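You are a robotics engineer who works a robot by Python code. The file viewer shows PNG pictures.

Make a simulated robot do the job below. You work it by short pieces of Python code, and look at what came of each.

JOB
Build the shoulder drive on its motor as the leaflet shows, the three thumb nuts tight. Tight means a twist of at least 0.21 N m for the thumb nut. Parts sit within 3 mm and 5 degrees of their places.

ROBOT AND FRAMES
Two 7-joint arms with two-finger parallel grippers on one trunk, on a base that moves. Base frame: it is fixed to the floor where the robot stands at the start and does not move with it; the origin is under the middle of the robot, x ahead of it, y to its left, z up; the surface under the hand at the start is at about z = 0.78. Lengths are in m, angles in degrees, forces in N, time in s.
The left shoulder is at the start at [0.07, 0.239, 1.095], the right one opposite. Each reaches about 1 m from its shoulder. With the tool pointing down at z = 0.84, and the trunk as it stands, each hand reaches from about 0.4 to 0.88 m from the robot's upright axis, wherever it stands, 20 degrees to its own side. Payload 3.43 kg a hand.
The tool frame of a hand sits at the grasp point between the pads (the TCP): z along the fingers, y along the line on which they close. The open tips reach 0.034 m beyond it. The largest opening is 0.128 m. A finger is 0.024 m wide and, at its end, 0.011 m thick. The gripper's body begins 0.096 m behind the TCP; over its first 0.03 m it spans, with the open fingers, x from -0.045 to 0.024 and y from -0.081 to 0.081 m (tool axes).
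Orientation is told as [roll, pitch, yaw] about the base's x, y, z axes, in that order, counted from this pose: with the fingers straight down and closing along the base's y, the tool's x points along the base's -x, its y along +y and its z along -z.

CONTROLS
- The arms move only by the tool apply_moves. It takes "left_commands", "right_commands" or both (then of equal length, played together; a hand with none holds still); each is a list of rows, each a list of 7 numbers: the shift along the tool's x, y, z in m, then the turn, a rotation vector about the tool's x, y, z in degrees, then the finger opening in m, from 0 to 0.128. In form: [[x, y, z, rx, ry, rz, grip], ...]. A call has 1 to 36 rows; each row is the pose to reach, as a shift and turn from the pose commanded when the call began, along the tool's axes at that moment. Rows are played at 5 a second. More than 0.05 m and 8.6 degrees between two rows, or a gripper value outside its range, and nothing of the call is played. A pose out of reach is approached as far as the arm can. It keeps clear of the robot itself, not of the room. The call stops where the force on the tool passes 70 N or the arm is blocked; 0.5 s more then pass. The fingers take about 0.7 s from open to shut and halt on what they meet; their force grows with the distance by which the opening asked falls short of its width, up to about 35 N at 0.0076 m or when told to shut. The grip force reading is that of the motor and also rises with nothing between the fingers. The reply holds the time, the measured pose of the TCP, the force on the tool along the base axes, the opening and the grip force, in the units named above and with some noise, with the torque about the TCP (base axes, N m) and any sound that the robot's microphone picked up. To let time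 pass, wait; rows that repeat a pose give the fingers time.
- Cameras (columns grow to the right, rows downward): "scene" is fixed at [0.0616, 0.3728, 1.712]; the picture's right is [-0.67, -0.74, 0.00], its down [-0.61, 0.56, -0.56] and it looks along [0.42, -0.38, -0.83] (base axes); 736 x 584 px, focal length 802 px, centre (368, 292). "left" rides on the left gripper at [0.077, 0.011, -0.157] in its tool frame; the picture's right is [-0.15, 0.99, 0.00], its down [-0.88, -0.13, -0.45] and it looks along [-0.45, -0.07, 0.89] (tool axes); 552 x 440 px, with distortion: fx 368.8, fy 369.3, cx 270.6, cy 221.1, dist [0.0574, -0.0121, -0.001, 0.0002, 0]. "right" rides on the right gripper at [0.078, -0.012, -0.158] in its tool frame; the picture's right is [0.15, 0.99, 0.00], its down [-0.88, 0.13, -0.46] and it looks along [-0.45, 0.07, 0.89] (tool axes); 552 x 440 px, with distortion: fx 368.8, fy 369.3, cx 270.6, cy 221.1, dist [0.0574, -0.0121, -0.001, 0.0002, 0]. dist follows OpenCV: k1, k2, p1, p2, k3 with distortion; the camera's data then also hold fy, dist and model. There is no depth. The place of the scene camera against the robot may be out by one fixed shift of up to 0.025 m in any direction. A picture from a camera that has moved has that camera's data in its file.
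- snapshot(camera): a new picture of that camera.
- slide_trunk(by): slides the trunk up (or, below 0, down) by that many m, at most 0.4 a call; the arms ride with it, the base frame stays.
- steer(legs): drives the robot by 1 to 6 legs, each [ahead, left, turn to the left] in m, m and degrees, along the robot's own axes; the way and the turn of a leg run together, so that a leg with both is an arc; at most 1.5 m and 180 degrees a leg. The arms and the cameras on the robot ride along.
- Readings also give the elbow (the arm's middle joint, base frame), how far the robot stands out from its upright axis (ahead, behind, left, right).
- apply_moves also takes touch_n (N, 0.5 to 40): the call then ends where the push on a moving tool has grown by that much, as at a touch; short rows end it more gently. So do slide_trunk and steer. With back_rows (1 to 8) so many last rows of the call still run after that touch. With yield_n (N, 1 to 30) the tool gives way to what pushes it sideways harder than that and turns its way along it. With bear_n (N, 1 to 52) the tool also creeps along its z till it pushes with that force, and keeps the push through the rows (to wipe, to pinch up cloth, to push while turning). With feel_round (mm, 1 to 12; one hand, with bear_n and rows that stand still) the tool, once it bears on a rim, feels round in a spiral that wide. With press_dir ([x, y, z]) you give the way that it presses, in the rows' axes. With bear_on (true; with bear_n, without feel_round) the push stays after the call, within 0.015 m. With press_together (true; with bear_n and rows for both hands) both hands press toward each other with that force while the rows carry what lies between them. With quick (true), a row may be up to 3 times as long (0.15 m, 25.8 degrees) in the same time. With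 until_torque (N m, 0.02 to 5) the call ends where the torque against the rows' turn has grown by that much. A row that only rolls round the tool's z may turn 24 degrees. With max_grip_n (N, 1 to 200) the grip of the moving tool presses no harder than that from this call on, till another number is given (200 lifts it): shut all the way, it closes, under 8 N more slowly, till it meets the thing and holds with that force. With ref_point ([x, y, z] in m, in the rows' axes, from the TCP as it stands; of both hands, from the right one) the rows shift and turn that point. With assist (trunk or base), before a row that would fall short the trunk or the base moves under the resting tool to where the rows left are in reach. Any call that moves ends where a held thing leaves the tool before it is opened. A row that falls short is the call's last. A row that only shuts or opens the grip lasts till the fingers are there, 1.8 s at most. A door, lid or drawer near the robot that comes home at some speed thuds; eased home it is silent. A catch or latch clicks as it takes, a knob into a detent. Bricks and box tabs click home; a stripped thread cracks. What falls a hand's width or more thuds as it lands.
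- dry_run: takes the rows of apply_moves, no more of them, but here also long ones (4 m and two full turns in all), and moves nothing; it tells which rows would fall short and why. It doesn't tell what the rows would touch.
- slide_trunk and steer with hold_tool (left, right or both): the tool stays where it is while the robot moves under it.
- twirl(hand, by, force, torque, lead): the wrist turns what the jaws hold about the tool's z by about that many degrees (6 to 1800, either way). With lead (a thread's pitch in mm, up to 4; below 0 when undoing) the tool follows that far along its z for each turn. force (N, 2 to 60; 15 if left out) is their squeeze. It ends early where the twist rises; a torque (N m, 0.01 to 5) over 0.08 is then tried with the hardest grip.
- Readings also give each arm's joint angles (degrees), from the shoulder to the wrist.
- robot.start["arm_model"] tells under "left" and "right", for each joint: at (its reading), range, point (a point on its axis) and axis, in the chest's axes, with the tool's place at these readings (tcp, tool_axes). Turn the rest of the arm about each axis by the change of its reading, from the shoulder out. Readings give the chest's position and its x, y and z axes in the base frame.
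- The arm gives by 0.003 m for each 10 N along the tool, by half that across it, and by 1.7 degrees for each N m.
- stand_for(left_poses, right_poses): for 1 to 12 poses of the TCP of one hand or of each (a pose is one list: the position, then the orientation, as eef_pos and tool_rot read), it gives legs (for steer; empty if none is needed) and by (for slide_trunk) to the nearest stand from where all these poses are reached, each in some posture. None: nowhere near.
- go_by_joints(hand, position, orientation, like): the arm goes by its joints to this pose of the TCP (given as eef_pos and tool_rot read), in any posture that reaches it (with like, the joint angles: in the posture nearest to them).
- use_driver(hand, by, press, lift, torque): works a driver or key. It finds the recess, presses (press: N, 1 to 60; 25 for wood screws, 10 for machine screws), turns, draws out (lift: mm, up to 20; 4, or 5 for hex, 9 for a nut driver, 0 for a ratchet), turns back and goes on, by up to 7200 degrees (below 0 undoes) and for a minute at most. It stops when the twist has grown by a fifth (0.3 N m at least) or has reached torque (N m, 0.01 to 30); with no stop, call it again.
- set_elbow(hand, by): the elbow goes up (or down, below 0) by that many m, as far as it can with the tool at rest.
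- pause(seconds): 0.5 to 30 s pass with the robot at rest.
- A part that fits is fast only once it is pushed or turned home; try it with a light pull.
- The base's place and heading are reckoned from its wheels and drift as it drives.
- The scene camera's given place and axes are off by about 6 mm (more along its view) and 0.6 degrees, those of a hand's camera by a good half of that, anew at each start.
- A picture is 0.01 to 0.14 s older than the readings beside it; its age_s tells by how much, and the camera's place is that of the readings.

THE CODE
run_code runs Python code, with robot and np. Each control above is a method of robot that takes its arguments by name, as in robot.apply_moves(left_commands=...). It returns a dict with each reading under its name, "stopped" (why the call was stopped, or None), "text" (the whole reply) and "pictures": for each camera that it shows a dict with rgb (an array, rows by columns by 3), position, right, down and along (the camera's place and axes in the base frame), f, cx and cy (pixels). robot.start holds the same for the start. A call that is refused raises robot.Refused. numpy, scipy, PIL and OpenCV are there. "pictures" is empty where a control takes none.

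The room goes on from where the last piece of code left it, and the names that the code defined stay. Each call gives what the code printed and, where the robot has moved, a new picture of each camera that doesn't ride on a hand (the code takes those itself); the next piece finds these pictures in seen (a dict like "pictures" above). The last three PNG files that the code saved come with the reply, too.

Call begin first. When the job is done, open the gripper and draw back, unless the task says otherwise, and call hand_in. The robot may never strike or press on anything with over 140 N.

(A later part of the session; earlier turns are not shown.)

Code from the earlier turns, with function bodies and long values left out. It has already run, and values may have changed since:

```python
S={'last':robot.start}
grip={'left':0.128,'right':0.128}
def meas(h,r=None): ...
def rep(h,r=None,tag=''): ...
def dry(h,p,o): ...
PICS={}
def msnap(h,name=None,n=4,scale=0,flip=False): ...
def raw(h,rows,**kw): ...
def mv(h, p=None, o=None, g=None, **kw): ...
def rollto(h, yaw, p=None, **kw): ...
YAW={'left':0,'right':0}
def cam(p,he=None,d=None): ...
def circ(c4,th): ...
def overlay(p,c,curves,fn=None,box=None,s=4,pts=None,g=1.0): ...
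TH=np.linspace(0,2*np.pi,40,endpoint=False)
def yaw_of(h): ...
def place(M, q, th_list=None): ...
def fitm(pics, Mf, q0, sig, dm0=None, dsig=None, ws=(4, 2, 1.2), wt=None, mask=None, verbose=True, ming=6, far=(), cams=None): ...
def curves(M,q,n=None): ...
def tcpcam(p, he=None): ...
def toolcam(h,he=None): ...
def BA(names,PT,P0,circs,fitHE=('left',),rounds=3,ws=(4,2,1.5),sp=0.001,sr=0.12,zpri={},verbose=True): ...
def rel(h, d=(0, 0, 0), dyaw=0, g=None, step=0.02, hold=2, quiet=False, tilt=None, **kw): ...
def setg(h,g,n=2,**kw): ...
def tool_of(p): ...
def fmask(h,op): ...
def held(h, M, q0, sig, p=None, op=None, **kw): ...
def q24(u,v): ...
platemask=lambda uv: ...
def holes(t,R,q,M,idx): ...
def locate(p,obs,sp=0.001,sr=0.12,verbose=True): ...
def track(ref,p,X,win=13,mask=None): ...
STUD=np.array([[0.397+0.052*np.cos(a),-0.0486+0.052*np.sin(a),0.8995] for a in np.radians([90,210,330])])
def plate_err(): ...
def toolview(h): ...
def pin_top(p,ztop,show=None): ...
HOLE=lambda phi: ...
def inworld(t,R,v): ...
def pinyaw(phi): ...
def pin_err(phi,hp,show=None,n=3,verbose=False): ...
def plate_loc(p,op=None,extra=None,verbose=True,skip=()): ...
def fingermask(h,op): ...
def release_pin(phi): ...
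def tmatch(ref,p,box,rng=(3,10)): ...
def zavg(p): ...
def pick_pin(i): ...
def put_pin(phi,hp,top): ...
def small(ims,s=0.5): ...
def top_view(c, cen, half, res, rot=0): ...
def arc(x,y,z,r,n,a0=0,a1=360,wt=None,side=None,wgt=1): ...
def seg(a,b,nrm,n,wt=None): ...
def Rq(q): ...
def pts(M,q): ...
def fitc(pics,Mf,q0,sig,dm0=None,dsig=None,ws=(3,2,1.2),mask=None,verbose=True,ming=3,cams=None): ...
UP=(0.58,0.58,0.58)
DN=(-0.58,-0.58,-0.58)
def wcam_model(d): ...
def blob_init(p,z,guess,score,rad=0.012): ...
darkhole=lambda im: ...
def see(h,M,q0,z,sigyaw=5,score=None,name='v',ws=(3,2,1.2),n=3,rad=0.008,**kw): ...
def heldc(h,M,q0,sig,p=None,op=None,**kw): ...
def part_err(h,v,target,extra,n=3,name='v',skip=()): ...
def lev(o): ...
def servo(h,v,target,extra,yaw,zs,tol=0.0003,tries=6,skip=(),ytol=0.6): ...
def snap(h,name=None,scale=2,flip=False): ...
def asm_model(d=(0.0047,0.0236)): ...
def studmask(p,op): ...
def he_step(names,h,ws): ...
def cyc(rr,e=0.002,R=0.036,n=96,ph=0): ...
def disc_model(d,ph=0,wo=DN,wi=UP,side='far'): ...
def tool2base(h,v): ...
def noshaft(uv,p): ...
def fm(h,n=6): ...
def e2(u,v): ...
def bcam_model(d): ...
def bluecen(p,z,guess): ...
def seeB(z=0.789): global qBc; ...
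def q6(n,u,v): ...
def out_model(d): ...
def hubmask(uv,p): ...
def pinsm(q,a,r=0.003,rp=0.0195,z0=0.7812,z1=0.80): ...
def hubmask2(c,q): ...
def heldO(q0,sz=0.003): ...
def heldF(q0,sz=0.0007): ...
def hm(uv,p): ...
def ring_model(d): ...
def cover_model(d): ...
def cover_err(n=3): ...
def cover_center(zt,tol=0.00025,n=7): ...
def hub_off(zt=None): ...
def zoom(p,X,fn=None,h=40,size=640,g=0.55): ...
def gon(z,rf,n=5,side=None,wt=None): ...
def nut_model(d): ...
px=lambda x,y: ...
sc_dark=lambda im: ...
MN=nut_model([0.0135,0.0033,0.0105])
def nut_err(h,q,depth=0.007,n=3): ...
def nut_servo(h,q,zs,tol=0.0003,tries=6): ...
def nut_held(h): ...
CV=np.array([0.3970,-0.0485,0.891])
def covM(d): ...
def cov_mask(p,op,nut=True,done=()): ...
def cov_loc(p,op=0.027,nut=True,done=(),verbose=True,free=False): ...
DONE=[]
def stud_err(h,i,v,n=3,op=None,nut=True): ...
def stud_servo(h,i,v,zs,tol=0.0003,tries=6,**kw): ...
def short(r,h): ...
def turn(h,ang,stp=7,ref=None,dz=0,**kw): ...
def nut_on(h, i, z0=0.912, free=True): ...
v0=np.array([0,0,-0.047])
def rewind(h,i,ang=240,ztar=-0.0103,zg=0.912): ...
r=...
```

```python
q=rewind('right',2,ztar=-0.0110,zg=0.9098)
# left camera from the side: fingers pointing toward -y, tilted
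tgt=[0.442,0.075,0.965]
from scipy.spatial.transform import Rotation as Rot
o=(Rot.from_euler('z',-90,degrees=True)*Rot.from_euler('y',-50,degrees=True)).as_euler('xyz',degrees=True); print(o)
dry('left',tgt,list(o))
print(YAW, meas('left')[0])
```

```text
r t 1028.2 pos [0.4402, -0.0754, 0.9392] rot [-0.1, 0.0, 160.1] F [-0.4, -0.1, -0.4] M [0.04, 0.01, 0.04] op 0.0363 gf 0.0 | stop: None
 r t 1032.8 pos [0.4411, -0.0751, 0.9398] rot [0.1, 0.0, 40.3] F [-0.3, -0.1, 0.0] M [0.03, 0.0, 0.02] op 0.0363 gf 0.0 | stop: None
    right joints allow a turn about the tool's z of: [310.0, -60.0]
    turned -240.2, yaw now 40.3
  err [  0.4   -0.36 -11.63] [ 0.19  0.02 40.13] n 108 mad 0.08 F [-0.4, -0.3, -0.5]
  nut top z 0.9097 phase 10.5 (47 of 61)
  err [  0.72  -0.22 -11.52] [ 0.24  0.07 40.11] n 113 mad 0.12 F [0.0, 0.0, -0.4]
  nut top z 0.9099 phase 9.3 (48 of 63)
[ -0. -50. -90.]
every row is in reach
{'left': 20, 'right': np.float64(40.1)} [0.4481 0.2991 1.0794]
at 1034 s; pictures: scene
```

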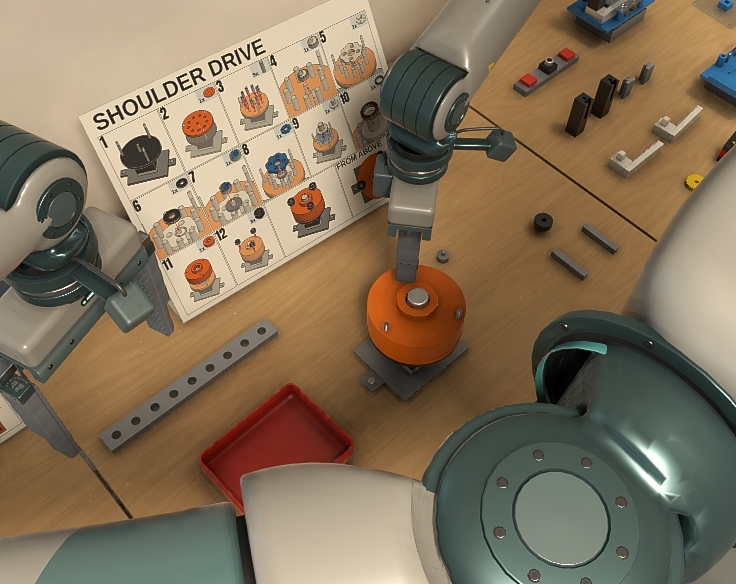

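```python
rel('right',(-0.0005,0.0002,0),quiet=True)
setg('right',0.0,n=5,max_grip_n=25)
F0,M0=fm('right',2)
r=turn('right',120,stp=4,dz=0.0003,until_torque=0.08)
fm('right',3);
if not r['stopped']:
    r=turn('right',120,stp=4,dz=0.0003,until_torque=0.08); fm('right',3);
```

```text
r t 1036.3 pos [0.4407, -0.0742, 0.9408] rot [0.1, 0.1, 40.0] F [0.5, -2.8, 0.3] M [0.0, 0.0, -0.01] op 0.027 gf 20.6 | stop: None
F [ 1.3  -2.6   0.24] M [ 0.02   0.015 -0.015]
 r t 1043.8 pos [0.4406, -0.0738, 0.9404] rot [0.2, 0.0, -79.9] F [1.6, -3.3, 2.5] M [-0.13, -0.19, 0.05] op 0.027 gf 20.2 | stop: None
    right joints allow a turn about the tool's z of: [190.0, -180.0]
    turned 119.9, yaw now -79.9
F [ 1.7  -3.06  2.64] M [-0.073 -0.137  0.047]
 r t 1051.9 pos [0.4406, -0.0743, 0.9382] rot [0.1, 0.2, -167.4] F [0.4, -1.1, 0.0] M [0.06, -0.06, -0.07] op 0.027 gf 21.1 | stop: stopped in row 23 (right hand): the torque grew by the amount asked; the commanded pose is now the measured one
    right joints allow a turn about the tool's z of: [100.0, -270.0] | stopped in row 23 (right hand): the torque grew by the amount asked; the commanded pose is now the measured one
    turned 87.5, yaw now -167.4
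F [-0.71 -0.37  0.11] M [ 0.047  0.023 -0.02 ]
at 1053 s; pictures: scene
```

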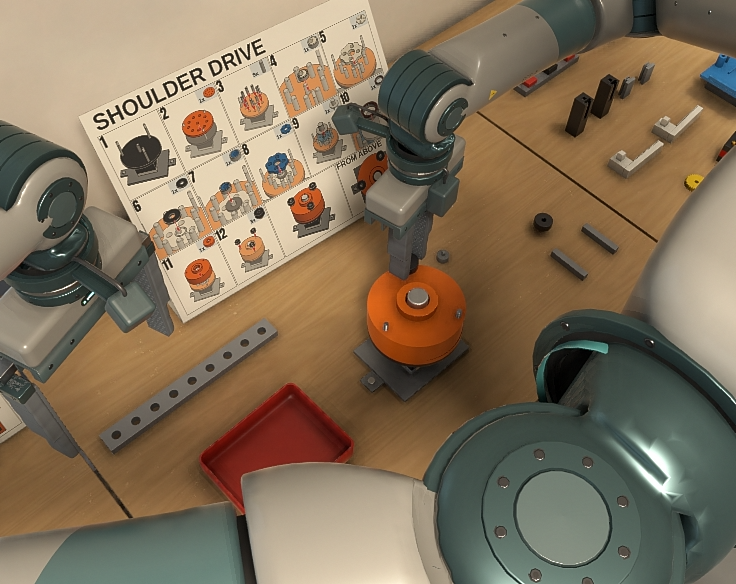

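```python
setg('right',0.037,n=3)
rel('right',(0,0,0.002),quiet=True)
r=turn('right',-150,stp=12); raw('right',[[0,0,0,0,0,0,grip['right']]]*2); YAW['right']=yaw_of('right')
e=stud_servo('right',2,v0,[-0.0155],tol=0.0004,tries=4)
q=nut_on('right',2,0.9092); print(YAW['right']%30)
overlay(PICS['v'],cam(PICS['v']),pts(MN,q),'nz.png',box=(200,130,350,260),s=6,g=0.6);
```

```text
r t 1054.4 pos [0.4411, -0.0741, 0.9385] rot [0.1, 0.1, -167.1] F [-0.5, -0.7, -1.1] M [-0.03, 0.03, -0.03] op 0.0371 gf 0.0 | stop: None
 r t 1058.3 pos [0.442, -0.0748, 0.941] rot [0.2, -0.2, -16.8] F [0.3, 0.0, -0.1] M [0.01, -0.02, -0.02] op 0.0371 gf 0.1 | stop: None
    right joints allow a turn about the tool's z of: [250.0, -120.0]
    turned -150.3, yaw now -16.8
  err [ 0.95 -0.72 -9.5 ] [  0.16  -0.21 -16.88] n 155 mad 0.08 F [-0.7, 0.1, 0.9]
  err [  0.06  -0.67 -15.8 ] [  0.18  -0.21 -17.04] n 152 mad 0.07 F [0.2, -0.2, 0.0]
  err [ -0.4    0.19 -15.62] [  0.23  -0.16 -17.03] n 150 mad 0.08 F [-0.6, -0.5, 0.3]
  err [ -0.12   0.39 -14.29] [  0.19  -0.18 -16.97] n 152 mad 0.07 F [0.1, -0.3, -0.3]
  err [ -0.03  -0.25 -15.96] [  0.19  -0.2  -17.05] n 154 mad 0.08 F [0.4, -0.5, 1.2]
  nut top z 0.9099 phase 15.1 (58 of 66)
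12.899999999999995
at 1062 s; pictures: scene, nz.png
```

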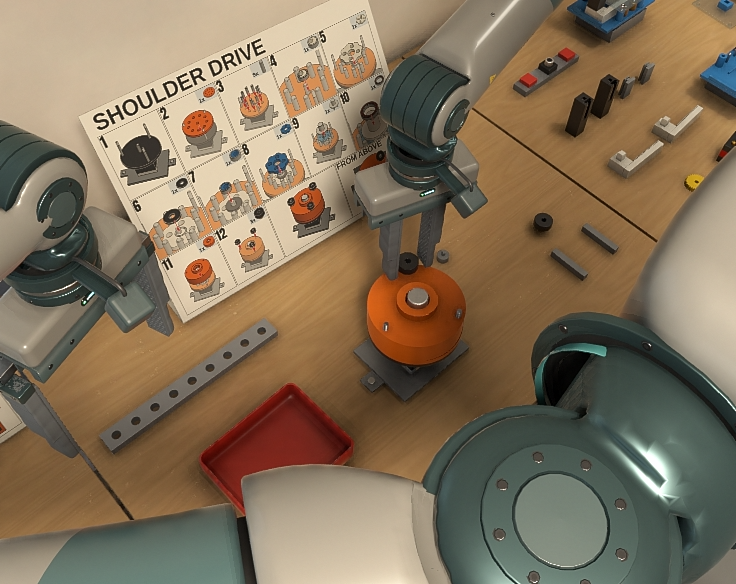

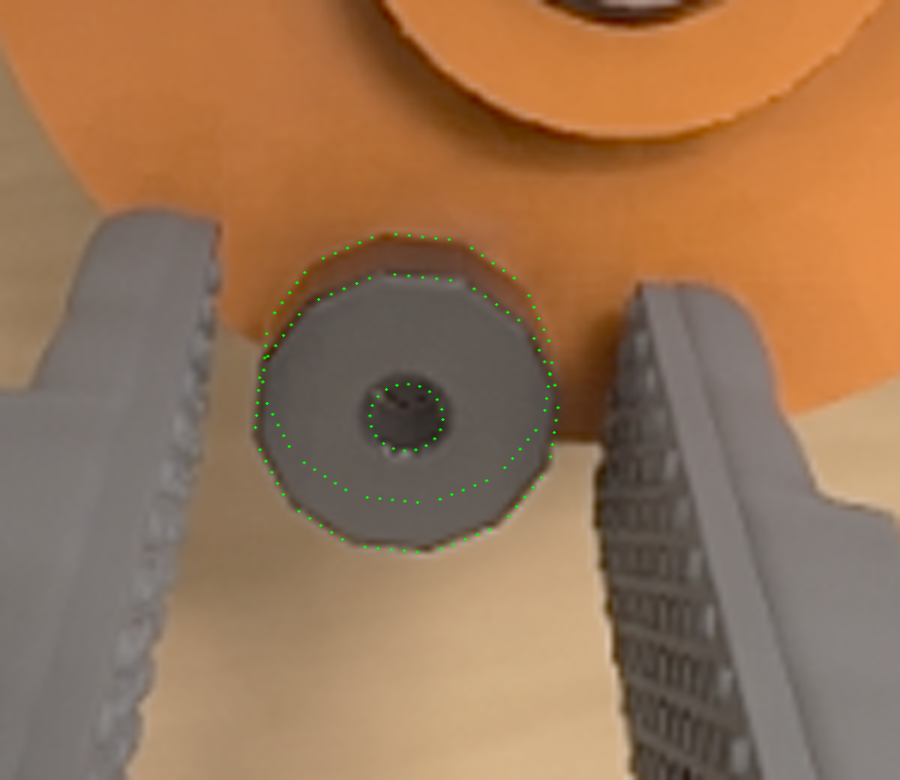

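```python
def mz(h,n=4):
    M=[];F=[];Y=[]
    for i in range(n):
        r=robot.pause(seconds=0.5); M.append(r[h+'_moment']); F.append(r[h+'_mean force']); Y.append(r[h+'_tool_rot'][2])
    S['last']=r; return np.mean(M,0),np.mean(F,0),np.mean(Y)
def tighten(h,target,stp=2.0,maxang=45,guard=0.25):
    tot=0; M,F,y=mz(h); print('start Mz %.3f F'%M[2],np.round(F,1),'yaw %.1f'%y)
    while tot<maxang and M[2]<target:
        s=stp if M[2]<target-0.1 else stp/2
        r=raw(h,[[0,0,0,0,0,s/2,grip[h]],[0,0,0,0,0,s,grip[h]],[0,0,0,0,0,s,grip[h]]],until_torque=guard); tot+=s
        M,F,y=mz(h,3); snd=[l for l in r['text'].split('\n') if 'sound' in l or 'heard' in l or 'crack' in l]
        print('  %.1f: M'%tot,np.round(M,3),'F',np.round(F,1),'yaw %.1f'%y,'op',S['last'][h+'_opening'],r['stopped'] or '',snd or '')
        if r['stopped'] or snd: break
    YAW[h]=yaw_of(h); return M[2]
rel('right',dyaw=1.0,quiet=True)
setg('right',0.0,n=5,max_grip_n=200)
tighten('right',0.15,stp=3,maxang=36)
```

```text
r t 1063.6 pos [0.441, -0.0751, 0.9365] rot [0.0, -0.3, -15.9] F [1.8, -1.6, 1.4] M [-0.07, -0.08, 0.03] op 0.0266 gf 34.9 | stop: None
start Mz 0.015 F [ 0.5 -0.6  2.3] yaw -15.9
  3.0: M [ 0.037 -0.017  0.063] F [ 1.1 -2.8  2.2] yaw -18.9 op 0.0266  
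  4.5: M [ 0.023 -0.013  0.057] F [ 0.9 -2.9  2.3] yaw -20.6 op 0.0266  
  6.0: M [ 0.09  -0.05   0.057] F [ 0.9 -2.9  2.1] yaw -21.9 op 0.0266  
  7.5: M [ 0.073 -0.053  0.08 ] F [ 0.9 -2.6  2.6] yaw -23.3 op 0.0266  
  9.0: M [ 0.097 -0.08   0.053] F [ 1.2 -2.6  2.6] yaw -24.8 op 0.0266  
  10.5: M [ 0.047 -0.05   0.033] F [ 1.6 -2.4  2.8] yaw -26.2 op 0.0266  
  13.5: M [ 0.103 -0.11   0.053] F [ 1.3 -2.4  0.1] yaw -29.5 op 0.0266  
  15.0: M [0.077 0.037 0.037] F [-1.2 -0.8  0. ] yaw -31.0 op 0.0266  
  18.0: M [ 0.057 -0.03   0.06 ] F [ 0.8 -2.5  2.3] yaw -33.9 op 0.0266  
  19.5: M [-0.027 -0.01   0.037] F [ 1.1 -2.7 -0. ] yaw -35.3 op 0.0266  
  22.5: M [ 0.023 -0.073  0.08 ] F [ 1.4 -3.1 -0.2] yaw -38.5 op 0.0266  
  24.0: M [ 0.11  -0.113  0.063] F [ 1.4 -3.1 -0. ] yaw -39.9 op 0.0266  
  25.5: M [ 0.03  -0.017  0.03 ] F [ 1.2 -3.4  2.4] yaw -41.3 op 0.0266  
  28.5: M [ 0.027 -0.063  0.047] F [ 1.4 -3.   2.6] yaw -44.6 op 0.0266  
  31.5: M [ 0.073 -0.047  0.033] F [ 0.9 -2.9  2.2] yaw -47.2 op 0.0266  
  34.5: M [-0.003 -0.043  0.06 ] F [ 0.6 -3.3  1.7] yaw -50.4 op 0.0266  
  36.0: M [-0.003 -0.037  0.057] F [ 0.8 -3.1  0.1] yaw -52.1 op 0.0266
at 1104 s; pictures: scene
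```

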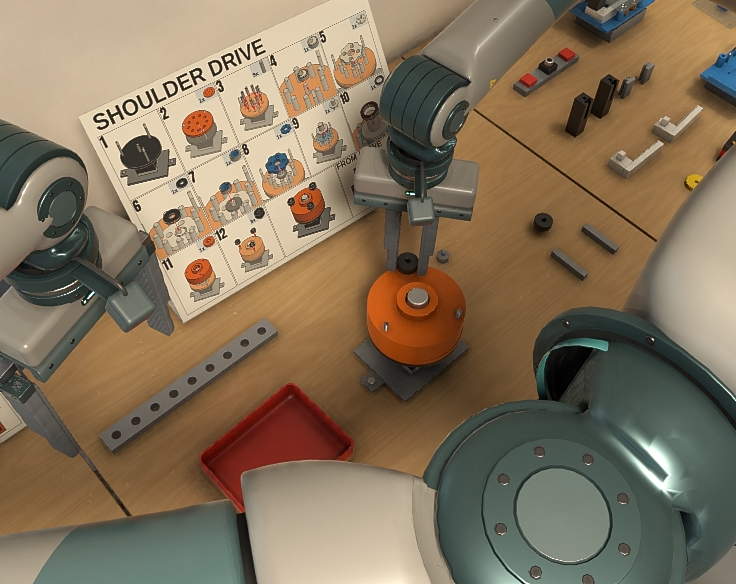

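```python
r=turn('right',-0.01,stp=1)
setg('right',0.036,n=3)
rel('right',(0,0,0.05),step=0.012)
rollto('right',50,[0.43,-0.12,0.99],g=0.09)
def side_pose(i,yaw,back=0.05,z=0.952,pitch=-50):
    a=np.radians(yaw); P=[STUD[i][0]-back*np.cos(a),STUD[i][1]-back*np.sin(a),z]
    return P,[0,pitch,yaw]
P,o=side_pose(2,55); dry('right',P,o)
```

```text
r t 1104.2 pos [0.4414, -0.0739, 0.934] rot [0.4, -0.4, -52.1] F [0.9, -3.0, -0.4] M [0.01, 0.02, 0.1] op 0.0266 gf 35.4 | stop: None
    right joints allow a turn about the tool's z of: [220.0, -150.0]
    turned -0.0, yaw now -52.1
 r t 1105.2 pos [0.4396, -0.0724, 0.9337] rot [0.0, 0.1, -52.1] F [-0.3, 0.3, 0.0] M [0.04, 0.01, -0.01] op 0.0361 gf 0.0 | stop: None
 r t 1106.7 pos [0.4408, -0.0752, 0.9857] rot [0.1, 0.1, -52.1] F [-0.1, 0.4, 0.5] M [0.02, 0.05, 0.01] op 0.0361 gf 0.0 | stop: None
 r t 1109.9 pos [0.4285, -0.1193, 0.9899] rot [-0.1, -0.1, 50.2] F [-0.1, 0.2, -0.5] M [-0.02, 0.01, 0.01] op 0.0902 gf 0.1 | stop: None
every row is in reach
at 1110 s; pictures: scene
```

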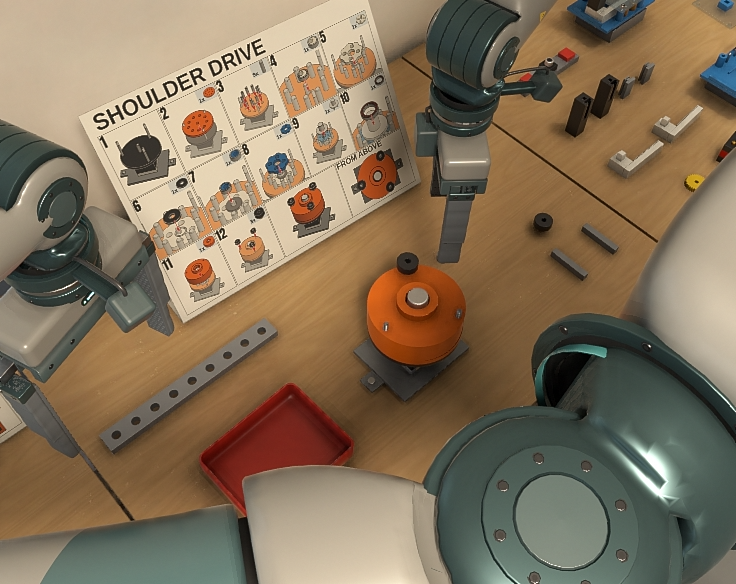

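```python
P,o=side_pose(2,55,back=0.04,z=0.956,pitch=-55)
mv('right',[P[0],P[1],0.985],o=o)
mv('right',P,o=o)
p=msnap('right','side',n=6,scale=2)
im,_=zoom(p,[0.442,-0.0746,0.899],h=32,size=960,g=0.7); im.rotate(180).save('nz.png')
```

```text
r t 1112.8 pos [0.4201, -0.1062, 0.9846] rot [-0.6, -54.7, 55.5] F [0.1, -0.6, 0.4] M [0.01, -0.02, 0.0] op 0.0902 gf 0.2 | stop: None
 r t 1113.5 pos [0.4192, -0.1061, 0.9556] rot [0.4, -55.3, 54.8] F [0.1, -0.4, -0.1] M [0.0, 0.03, 0.02] op 0.0902 gf 0.1 | stop: None
at 1114 s; pictures: scene, side.png, nz.png
```

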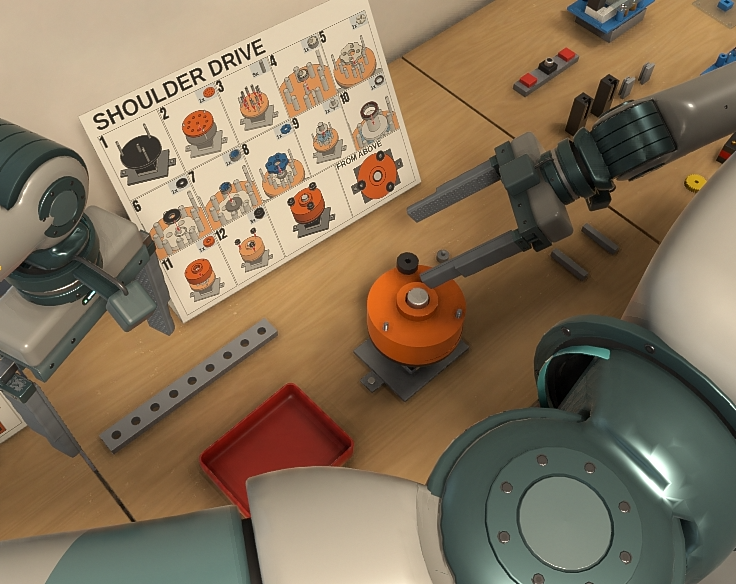

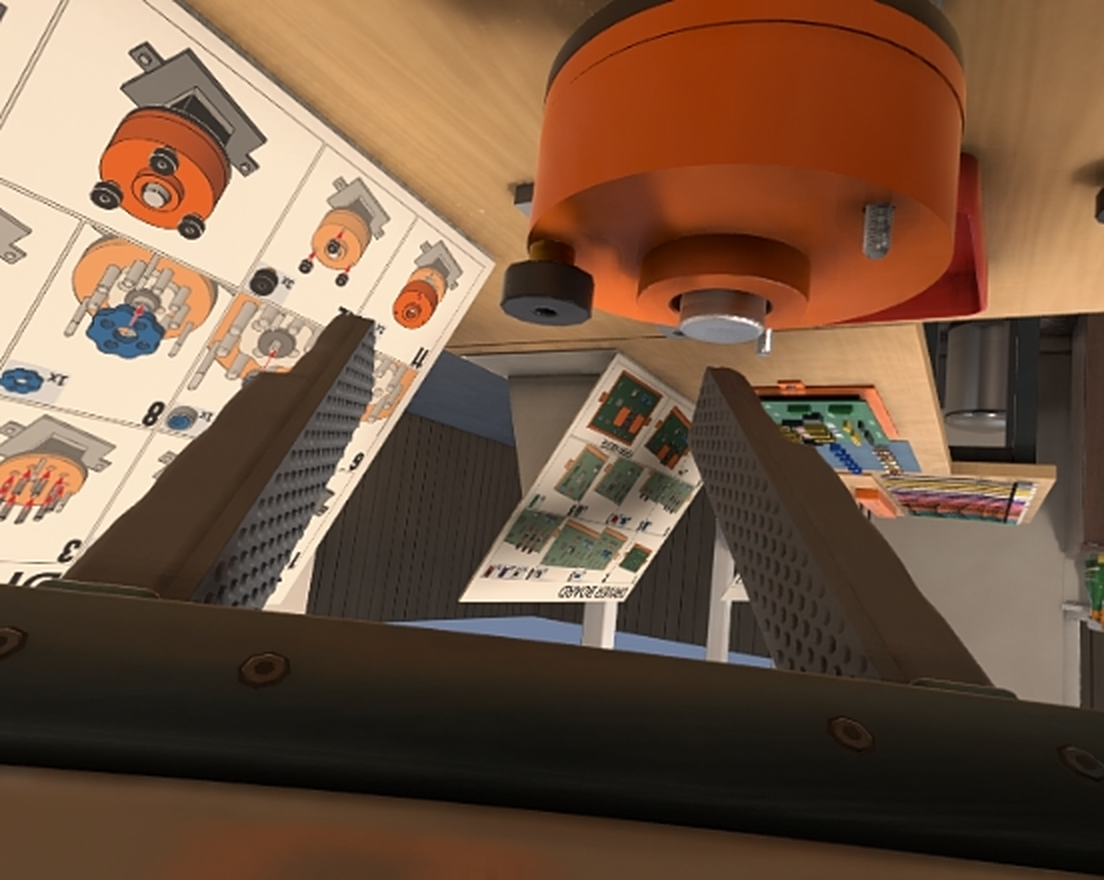

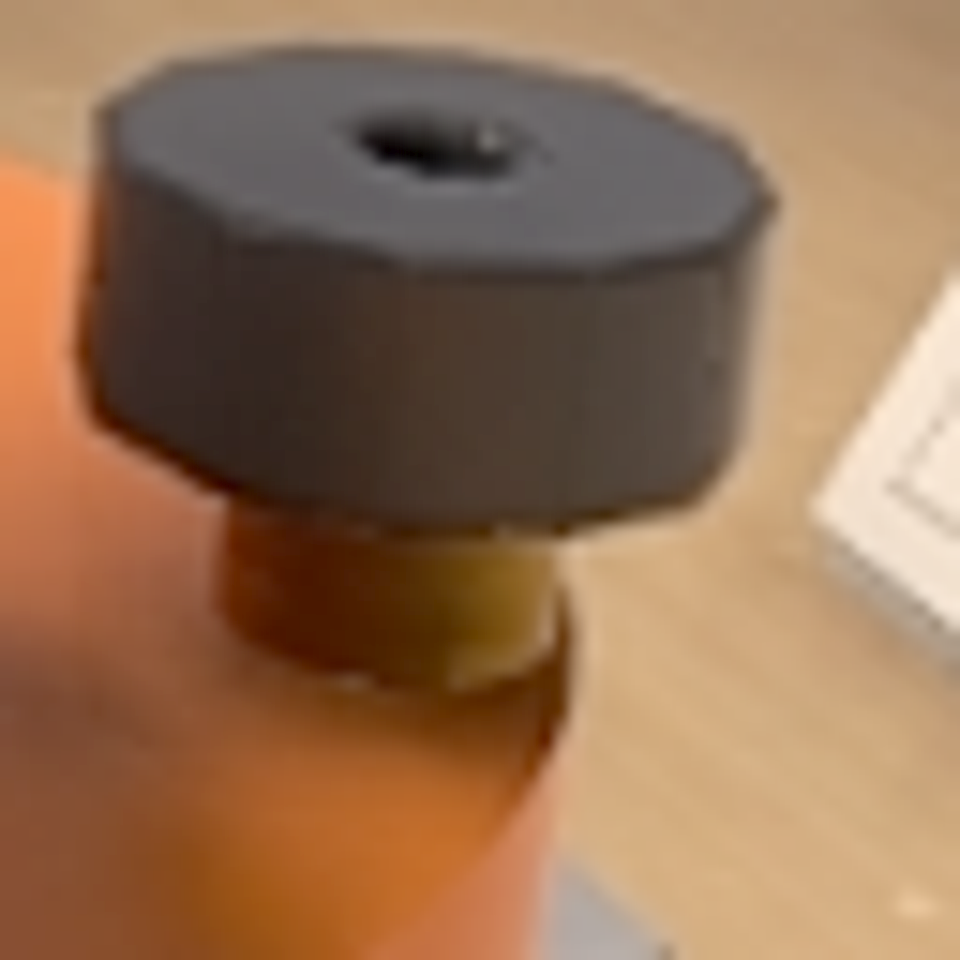

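```python
p=PICS['side']; p.pop('d',None)
def sideM(d):
    hc,hb=d
    return [arc(0,0,0,0.06,90,a0=170,a1=300,wt=DN if False else None),arc(0,0,0,0.06,40,a0=80,a1=150),arc(0,0,hb,0.0248,40,a0=170,a1=300),arc(0,0,0,0.0248,40,a0=170,a1=300),arc(0,0,-hc,0.06,60,a0=170,a1=300,wt=(1,0,0))]
q,d=fitc([p],sideM,[0.3956,-0.0474,0.8928,0,0,0],[.002,.002,.002,1e-4,0.2,0.2],[0.0335,0.0117],[.001,.001],ws=(4,2.5,1.5,1.2),mask=fmask('right',0.09))
c=cam(p); R=Rq(q); pos=CV+R.T@(c['position']-q[:3]); p['d']=np.r_[pos-c['position'],Rot.from_matrix(R.T).as_rotvec()]
def nutS(d):
    hn,rc,hk=d
    return gon(0,0.0135,side='far',wt=UP)+gon(-hk,0.0135,side='near',wt=UP)+[arc(0,0,0,0.0033,20,wt=UP),arc(0,0,-hn,rc,24,a0=0,a1=360,side='near',wt=(1,0,0))]
qn,dn=fitc([p],nutS,[*STUD[2][:2],0.910,8,0,0],[3e-4,3e-4,.003,10,1e-3,1e-3],[0.019,0.0065,0.0105],[.002,1e-4,.001],ws=(3,2,1.2))
c=cam(p)
cur=pts(sideM(d),[*CV,0,0,0])+pts(nutS(dn),qn)+[circ([*STUD[1][:2],z,0.003],TH[::3]) for z in(0.891,0.9025)]
overlay(p,c,cur,'nz.png',box=(235,60,490,190),s=5,g=0.7)
overlay(p,c,pts(nutS(dn),qn)[:3]+[circ([*qn[:2],0.891,0.0065],TH)],'nz2.png',box=(240,105,305,170),s=14,g=0.7);
```

```text
q [ 0.3935 -0.0486  0.893 ] [-0.    0.19 -0.  ] dm [34.69 11.54] mad 0.15 n 262 in 243
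q [ 0.4422 -0.0744  0.9104] [12.12  0.   -0.  ] dm [19.79  6.55 10.57] mad 0.15 n 87 in 81
at 1114 s; pictures: nz.png, nz2.png
```

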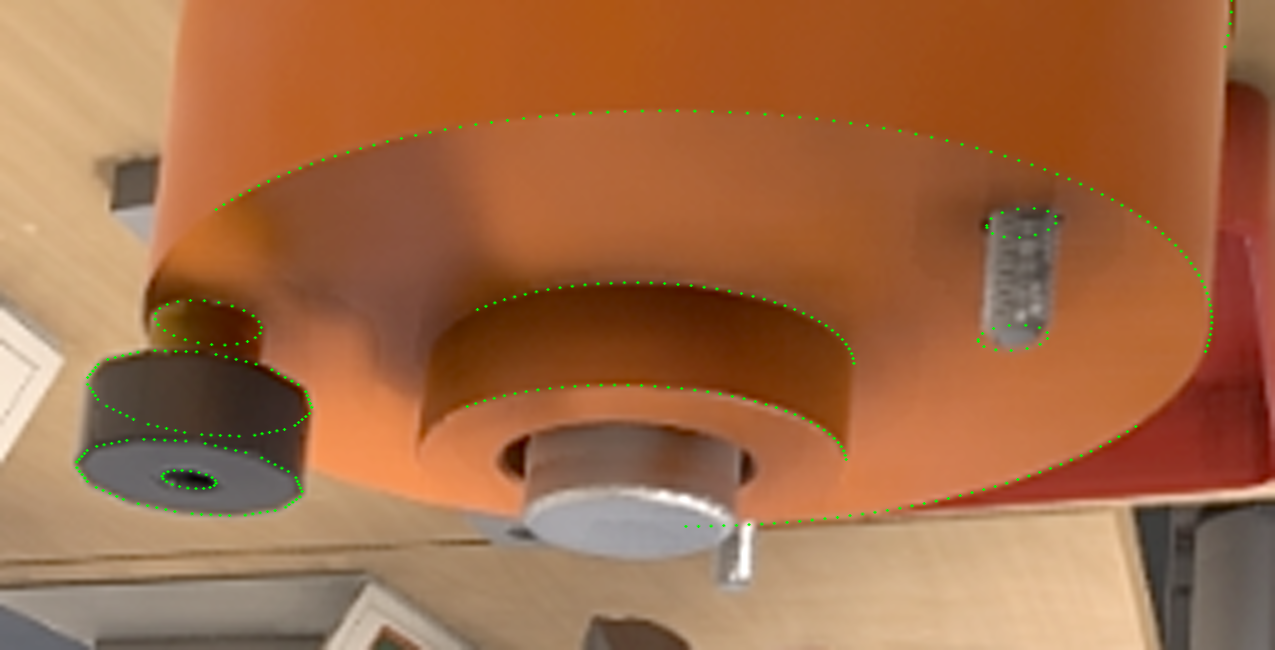

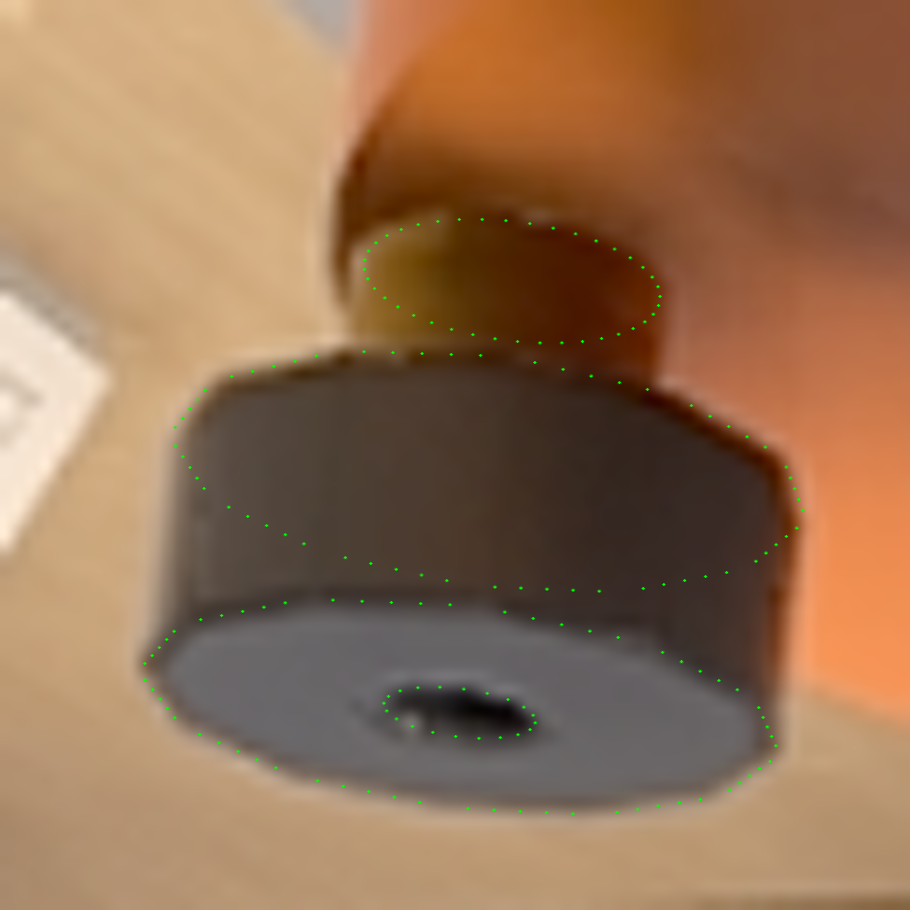

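```python
mv('right',[P[0],P[1],0.99],o=o)
mv('right',[0.441,-0.074,0.985],o=[0,0,37.9],g=0.037); YAW['right']=37.9
e=stud_servo('right',2,v0,[0.010,-0.0105],tol=0.0004,tries=4,nut=True)
q=nut_on('right',2,0.9095); print(YAW['right']%30)
```

```text
r t 1114.6 pos [0.4193, -0.1078, 0.9907] rot [0.4, -55.0, 54.9] F [-0.1, -0.5, -0.2] M [0.01, 0.01, 0.02] op 0.0902 gf 0.0 | stop: None
 r t 1117.1 pos [0.4412, -0.0742, 0.9851] rot [-0.4, -0.1, 37.2] F [0.4, -0.3, -0.5] M [0.02, -0.01, 0.0] op 0.0373 gf 0.1 | stop: None
  err [ 0.12  0.11 32.8 ] [-0.19 -0.02 37.13] n 124 mad 0.10 F [0.4, -0.3, -0.5]
  err [ 0.46 -1.03  9.98] [-0.18  0.01 37.29] n 111 mad 0.09 F [0.4, -0.2, 0.6]
  err [-0.71  0.33 -9.75] [-0.17  0.01 37.19] n 113 mad 0.08 F [-0.1, 0.6, 0.6]
  err [  0.37  -0.17 -10.63] [-0.16  0.04 37.22] n 124 mad 0.07 F [-0.2, -0.6, -0.5]
  err [  0.4   -0.21 -10.57] [-0.17  0.01 37.22] n 121 mad 0.07 F [0.1, -0.3, -0.2]
  err [ -0.06   0.62 -10.27] [-0.25 -0.03 37.23] n 111 mad 0.08 F [0.1, 0.1, -0.4]
  nut top z 0.9093 phase 9.5 (49 of 66)
7.299999999999997
at 1122 s; pictures: scene
```

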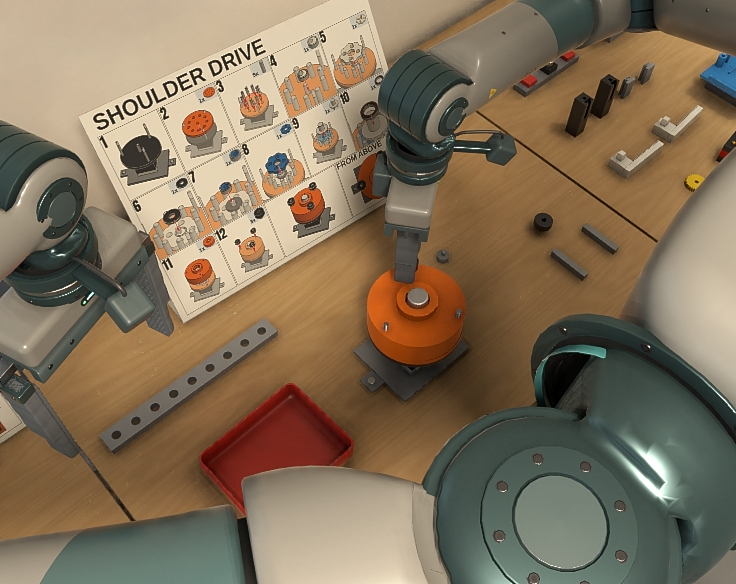

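```python
rel('right',(0,-0.0003,-0.0007),dyaw=1.5,quiet=True)
setg('right',0.0,n=5,max_grip_n=200)
def run_in(h,total,chunk=30,stp=2.5,guard=0.13,lim=0.13):
    tot=0; M,F,y=mz(h,3); print('start Mz %.3f F'%M[2],np.round(F,1),'yaw %.1f'%y)
    while tot<total:
        n=int(np.ceil(chunk/stp)); rows=[[0,0,0,0,0,chunk*i/n,grip[h]] for i in range(1,n+1)]
        r=raw(h,rows,until_torque=guard); tot+=chunk; YAW[h]=yaw_of(h)
        M,F,y=mz(h,3); ex=[l for l in r['text'].split('\n') if not l.startswith(('left','right','clock','trunk','robot x','stands','chest'))]
        print('  %.0f: M'%tot,np.round(M,3),'F',np.round(F,1),'yaw %.1f'%y,'op',S['last'][h+'_opening'],'z',S['last'][h+'_eef_pos'][2],ex or '')
        if r['stopped'] or M[2]>lim: return True
    return False
run_in('right',240)
```

```text
r t 1124.2 pos [0.4398, -0.0756, 0.94] rot [-0.4, -0.1, 38.7] F [3.0, -1.4, 0.9] M [-0.07, -0.08, 0.02] op 0.0263 gf 35.0 | stop: None
start Mz -0.000 F [ 3.2 -1.1 -0.2] yaw 38.7
  30: M [ 0.003 -0.023 -0.037] F [-1.2 -0.6 -0. ] yaw 38.3 op 0.0263 z 0.94 ['stopped in row 2 (right hand): the torque grew by the amount asked; the commanded pose is now the measured one']
at 1128 s; pictures: scene
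```

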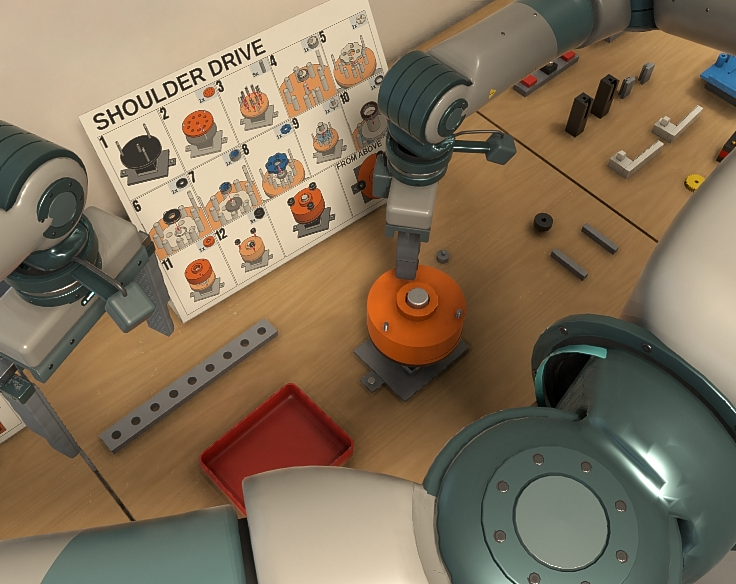

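```python
def probe(h,T,ang=30,stp=1.0):
    M0,F,y0=mz(h,2)
    n=int(round(ang/stp)); rows=[[0,0,0,0,0,stp*i,grip[h]] for i in range(1,n+1)]
    r=raw(h,rows,until_torque=T); YAW[h]=yaw_of(h); m1=r[h+'_moment'][2]
    M,F,y=mz(h,2); ex=[l for l in r['text'].split('\n') if not l.startswith(('left','right','clock','trunk','robot x','stands','chest'))]
    d=(y0-y+180)%360-180
    print('T %.2f: Mz before %.3f, at end %.2f, after %.3f; turned %.1f'%(T,M0[2],m1,M[2],d),'op',S['last'][h+'_opening'],'F',np.round(F,1),[e[:28] for e in ex])
    return d,bool(r['stopped'])
for T in (0.13,0.16,0.19,0.22):
    d,st=probe('right',T)
    if not st: break
```

```text
T 0.13: Mz before -0.015, at end -0.07, after -0.035; turned 0.3 op 0.0263 F [-1.5 -0.4  0.3] ['stopped in row 3 (right hand']
T 0.16: Mz before -0.015, at end -0.09, after -0.020; turned 0.7 op 0.0263 F [-1.5 -0.1 -0.2] ['stopped in row 3 (right hand']
T 0.19: Mz before -0.065, at end -0.10, after -0.035; turned 7.9 op 0.0263 F [-1.9 -0.5  0. ] ['stopped in row 11 (right han']
T 0.22: Mz before -0.030, at end -0.16, after -0.045; turned 15.7 op 0.0263 F [-1.7 -0.5  0.1] ['stopped in row 18 (right han']
at 1147 s; pictures: scene
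```

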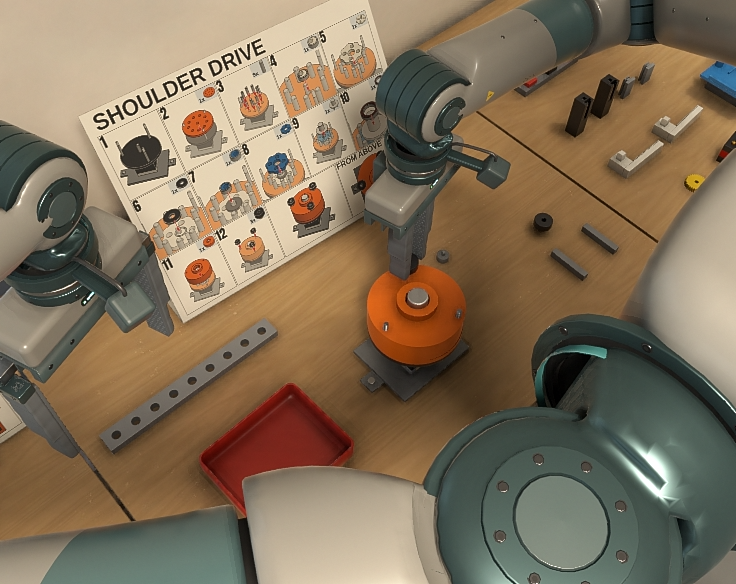

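```python
for T in (0.26,0.30,0.34):
    d,st=probe('right',T,ang=36)
    if not st: break
e,o=stud_err('right',2,v0); q=nut_on('right',2,0.9092); print('yaw mod 30',o[2]%30)
overlay(PICS['v'],cam(PICS['v']),pts(MN,q),'nz.png',box=(200,130,350,260),s=6,g=0.6);
```

```text
T 0.26: Mz before -0.040, at end -0.12, after -0.075; turned 22.2 op 0.0263 F [-1.7 -0.7 -0.1] ['stopped in row 25 (right han']
T 0.30: Mz before -0.035, at end -0.15, after -0.050; turned 18.9 op 0.0263 F [-1.6 -0.4  0. ] ['stopped in row 22 (right han']
T 0.34: Mz before -0.050, at end -0.18, after -0.070; turned 19.3 op 0.0263 F [-1.2 -1.   0.1] ['stopped in row 22 (right han']
  err [ -0.08  -1.06 -11.59] [ -0.57   0.35 -46.43] n 158 mad 0.09 F [-1.9, -0.5, -1.0]
  nut top z 0.9103 phase 16.9 (43 of 50)
yaw mod 30 13.566885318301516
at 1175 s; pictures: scene, nz.png
```

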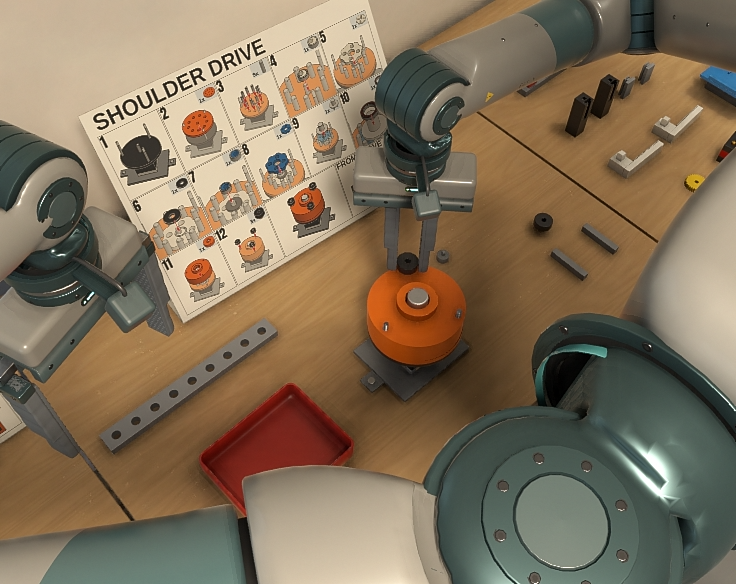

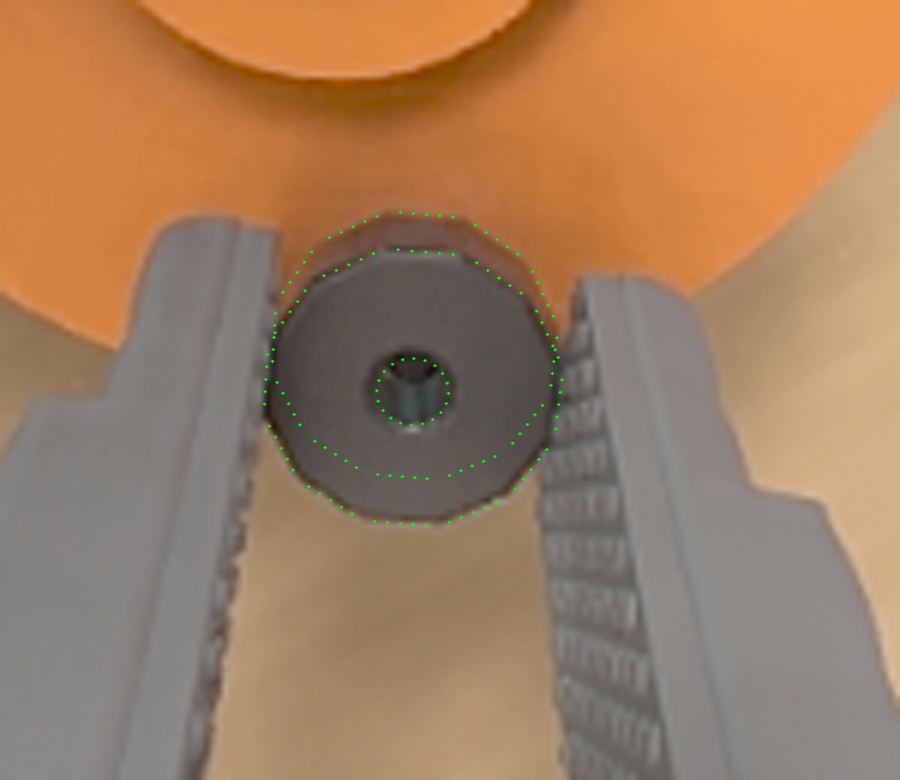

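```python
d,st=probe('right',0.39,ang=30)
setg('right',0.035,n=3)
rel('right',(0,0,0.05),step=0.012)
DONE.append(2)
```

```text
T 0.39: Mz before -0.035, at end -0.19, after -0.075; turned 23.6 op 0.0261 F [-1.5 -0.7  0.3] ['stopped in row 26 (right han']
 r t 1188.5 pos [0.441, -0.0744, 0.94] rot [-0.6, -0.1, -70.0] F [-1.0, 0.7, -0.7] M [0.02, -0.03, 0.0] op 0.0346 gf 0.2 | stop: None
 r t 1190.1 pos [0.4411, -0.074, 0.9887] rot [-0.6, 0.0, -70.0] F [-0.2, 0.4, 0.0] M [0.0, 0.01, -0.03] op 0.0346 gf 0.1 | stop: None
at 1190 s; pictures: scene
```

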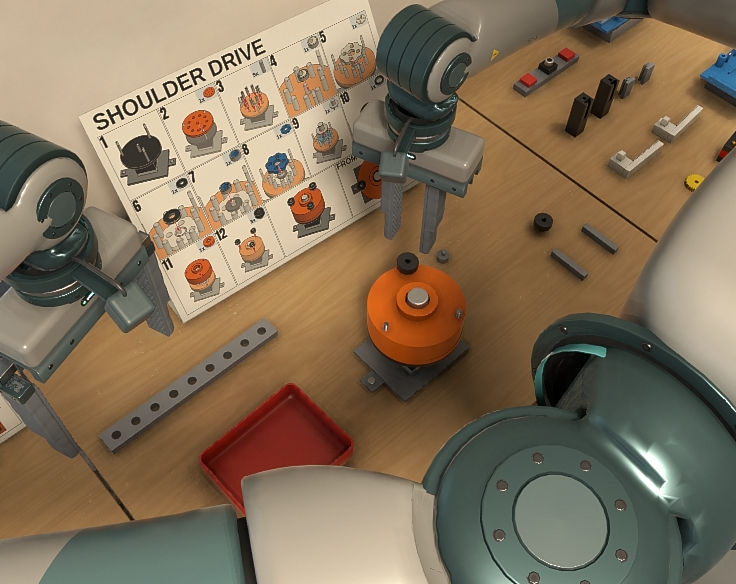

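```python
rollto('right',0,[0.419,-0.337,0.985],g=0.044)
mv('right',[0.419,-0.337,0.86],o=0)
p=msnap('right','v'); g0=blob_init(p,0.80,[0.419,-0.337],sc_dark,0.008); print(g0)
best=None
for ph in (-10,0,10):
    q,_=fitc([p],MN,[*g0[:2],0.8,ph,0,0],[.003,.003,1e-6,10,1e-3,1e-3],ws=(4,2.5,1.5,1.2),mask=fmask('right',0.044))
    s=(abs(fitc.b)<0.3).sum()
    if best is None or s>best[0]: best=(s,q)
qB,e=nut_servo('right',best[1],[0.012,0.0])
rep('right')
overlay(PICS['v'],cam(PICS['v']),pts(MN,qB),'nz.png',box=(200,130,350,260),s=6,g=0.6);
```

```text
r t 1192.9 pos [0.4194, -0.3382, 0.9848] rot [0.2, 0.1, -0.4] F [0.4, 0.3, -0.3] M [-0.03, -0.02, -0.01] op 0.0444 gf 0.1 | stop: None
 r t 1194.5 pos [0.4191, -0.3372, 0.8587] rot [-0.2, -0.1, 0.1] F [0.0, 0.4, -0.2] M [0.02, 0.0, 0.0] op 0.0444 gf 0.0 | stop: None
[ 0.4194 -0.3371  0.8   ]
q [ 0.4188 -0.3372  0.8   ] [-26.94  -0.     0.  ] dm [] mad 0.26 n 65 in 56
q [ 0.4188 -0.3371  0.8   ] [ 1.83 -0.    0.  ] dm [] mad 0.26 n 64 in 48
q [ 0.4188 -0.3371  0.8   ] [ 6.98 -0.    0.  ] dm [] mad 0.24 n 65 in 53
  nut [ 0.4189 -0.3371  0.8     5.6468] err [ 1.68  1.5  31.63] rpy [-0.15 -0.19  0.04] dy 5.6 mad 0.24 n 64
  nut [ 0.4178 -0.3369  0.8     6.5732] err [-1.01  0.6  13.39] rpy [-0.18  0.08  5.59] dy 1.0 mad 0.25 n 60
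  nut [ 0.4176 -0.3367  0.8     4.8971] err [-0.11 -0.56  1.67] rpy [-0.24  0.03  6.73] dy -1.8 mad 0.19 n 58
  nut [ 0.4179 -0.3364  0.8     6.6662] err [ 0.36  0.54 -1.77] rpy [-0.19  0.1   6.7 ] dy -0.0 mad 0.24 n 66
  nut [ 0.4175 -0.337   0.8     6.314 ] err [ 0.31 -0.43  0.15] rpy [-0.18  0.07  6.77] dy -0.5 mad 0.20 n 68
  nut [ 0.4171 -0.3363  0.8     6.5773] err [-0.07  0.7   0.44] rpy [-0.13  0.1   6.66] dy -0.1 mad 0.22 n 60
  nut [ 0.417  -0.3369  0.8     5.2189] err [-0.4   0.04  1.31] rpy [-0.21  0.05  6.64] dy -1.4 mad 0.24 n 66
  nut [ 0.4179 -0.3358  0.8     1.7139] err [ 0.24 -0.31 -0.72] rpy [-0.16  0.1   6.69] dy -5.0 mad 0.20 n 64
 r t 1200.0 pos [0.4185, -0.34, 0.8255] rot [-0.2, 0.1, 6.7] F [0.1, 0.1, -0.5] M [0.02, 0.0, -0.01] op 0.0444 gf 0.0 | stop: None
at 1200 s; pictures: scene, nz.png
```

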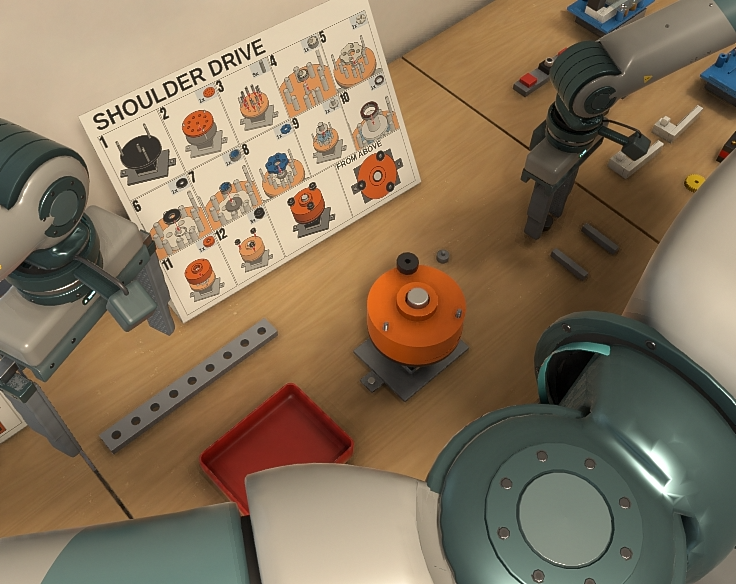

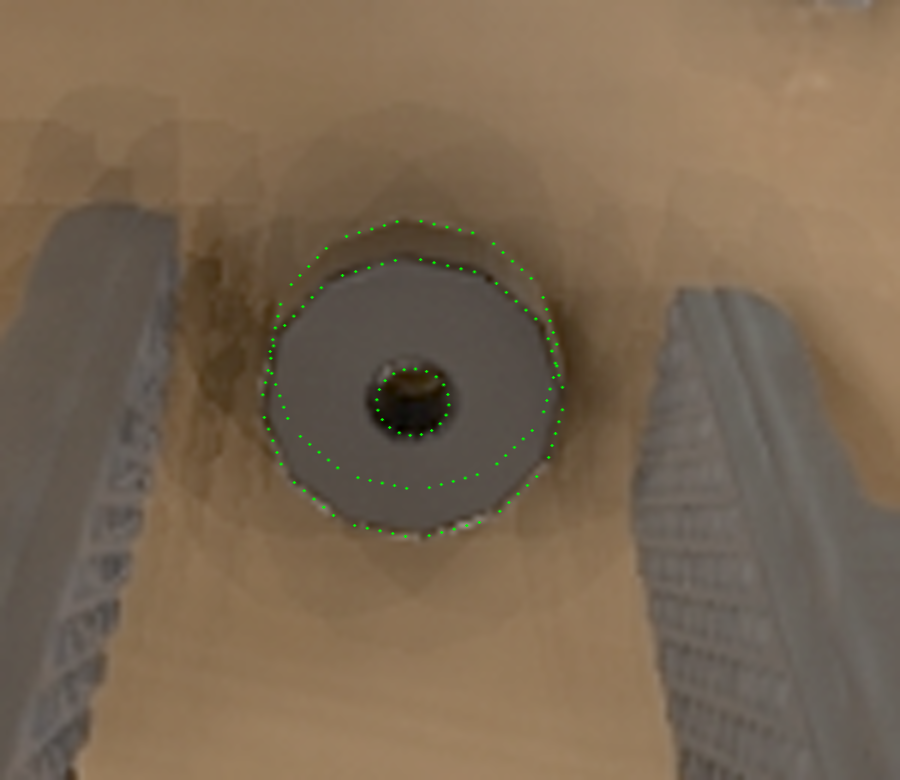

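```python
setg('right',0.032,n=2)
setg('right',0.0,n=4,max_grip_n=7)
setg('right',0.0,n=3,max_grip_n=25)
rel('right',(0,0,0.01),step=0.004)
rel('right',(0,0,0.06),step=0.02)
qh=nut_held('right')
mv('right',[0.41,-0.28,0.985],o=0)
for y in (60,0,-90,-150): dry('right',[0.3505,-0.074,0.94],y)
```

```text
r t 1200.7 pos [0.4168, -0.3389, 0.8266] rot [0.1, -0.2, 6.7] F [-0.3, -0.2, 0.0] M [0.01, 0.02, -0.02] op 0.0325 gf 0.2 | stop: None
 r t 1202.1 pos [0.4168, -0.3392, 0.8267] rot [-0.1, -0.2, 6.9] F [0.3, -0.3, 0.8] M [0.01, -0.02, -0.03] op 0.0272 gf 5.7 | stop: None
 r t 1202.8 pos [0.4171, -0.3386, 0.8269] rot [0.0, -0.3, 6.6] F [0.3, -0.5, 0.5] M [0.02, -0.04, 0.03] op 0.0266 gf 22.0 | stop: None
 r t 1204.1 pos [0.4182, -0.3402, 0.836] rot [-0.2, -0.3, 6.7] F [-1.3, 0.5, -0.1] M [-0.05, 0.02, -0.03] op 0.0266 gf 22.3 | stop: None
 r t 1205.1 pos [0.4184, -0.3377, 0.896] rot [-0.1, -0.3, 6.6] F [-0.6, 0.4, -0.5] M [0.02, -0.01, -0.01] op 0.0266 gf 22.2 | stop: None
q [ 0.0005  0.0003 -0.027 ] [-2.89  0.14  0.56] dm [] mad 0.10 n 56 in 51
 r t 1206.4 pos [0.4091, -0.2808, 0.9842] rot [-0.2, 0.0, 0.5] F [0.2, 0.4, -0.8] M [0.0, 0.01, 0.04] op 0.0266 gf 22.1 | stop: None
every row is in reach
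every row is in reach
every row is in reach
every row is in reach
at 1206 s; pictures: scene, nz.png
```

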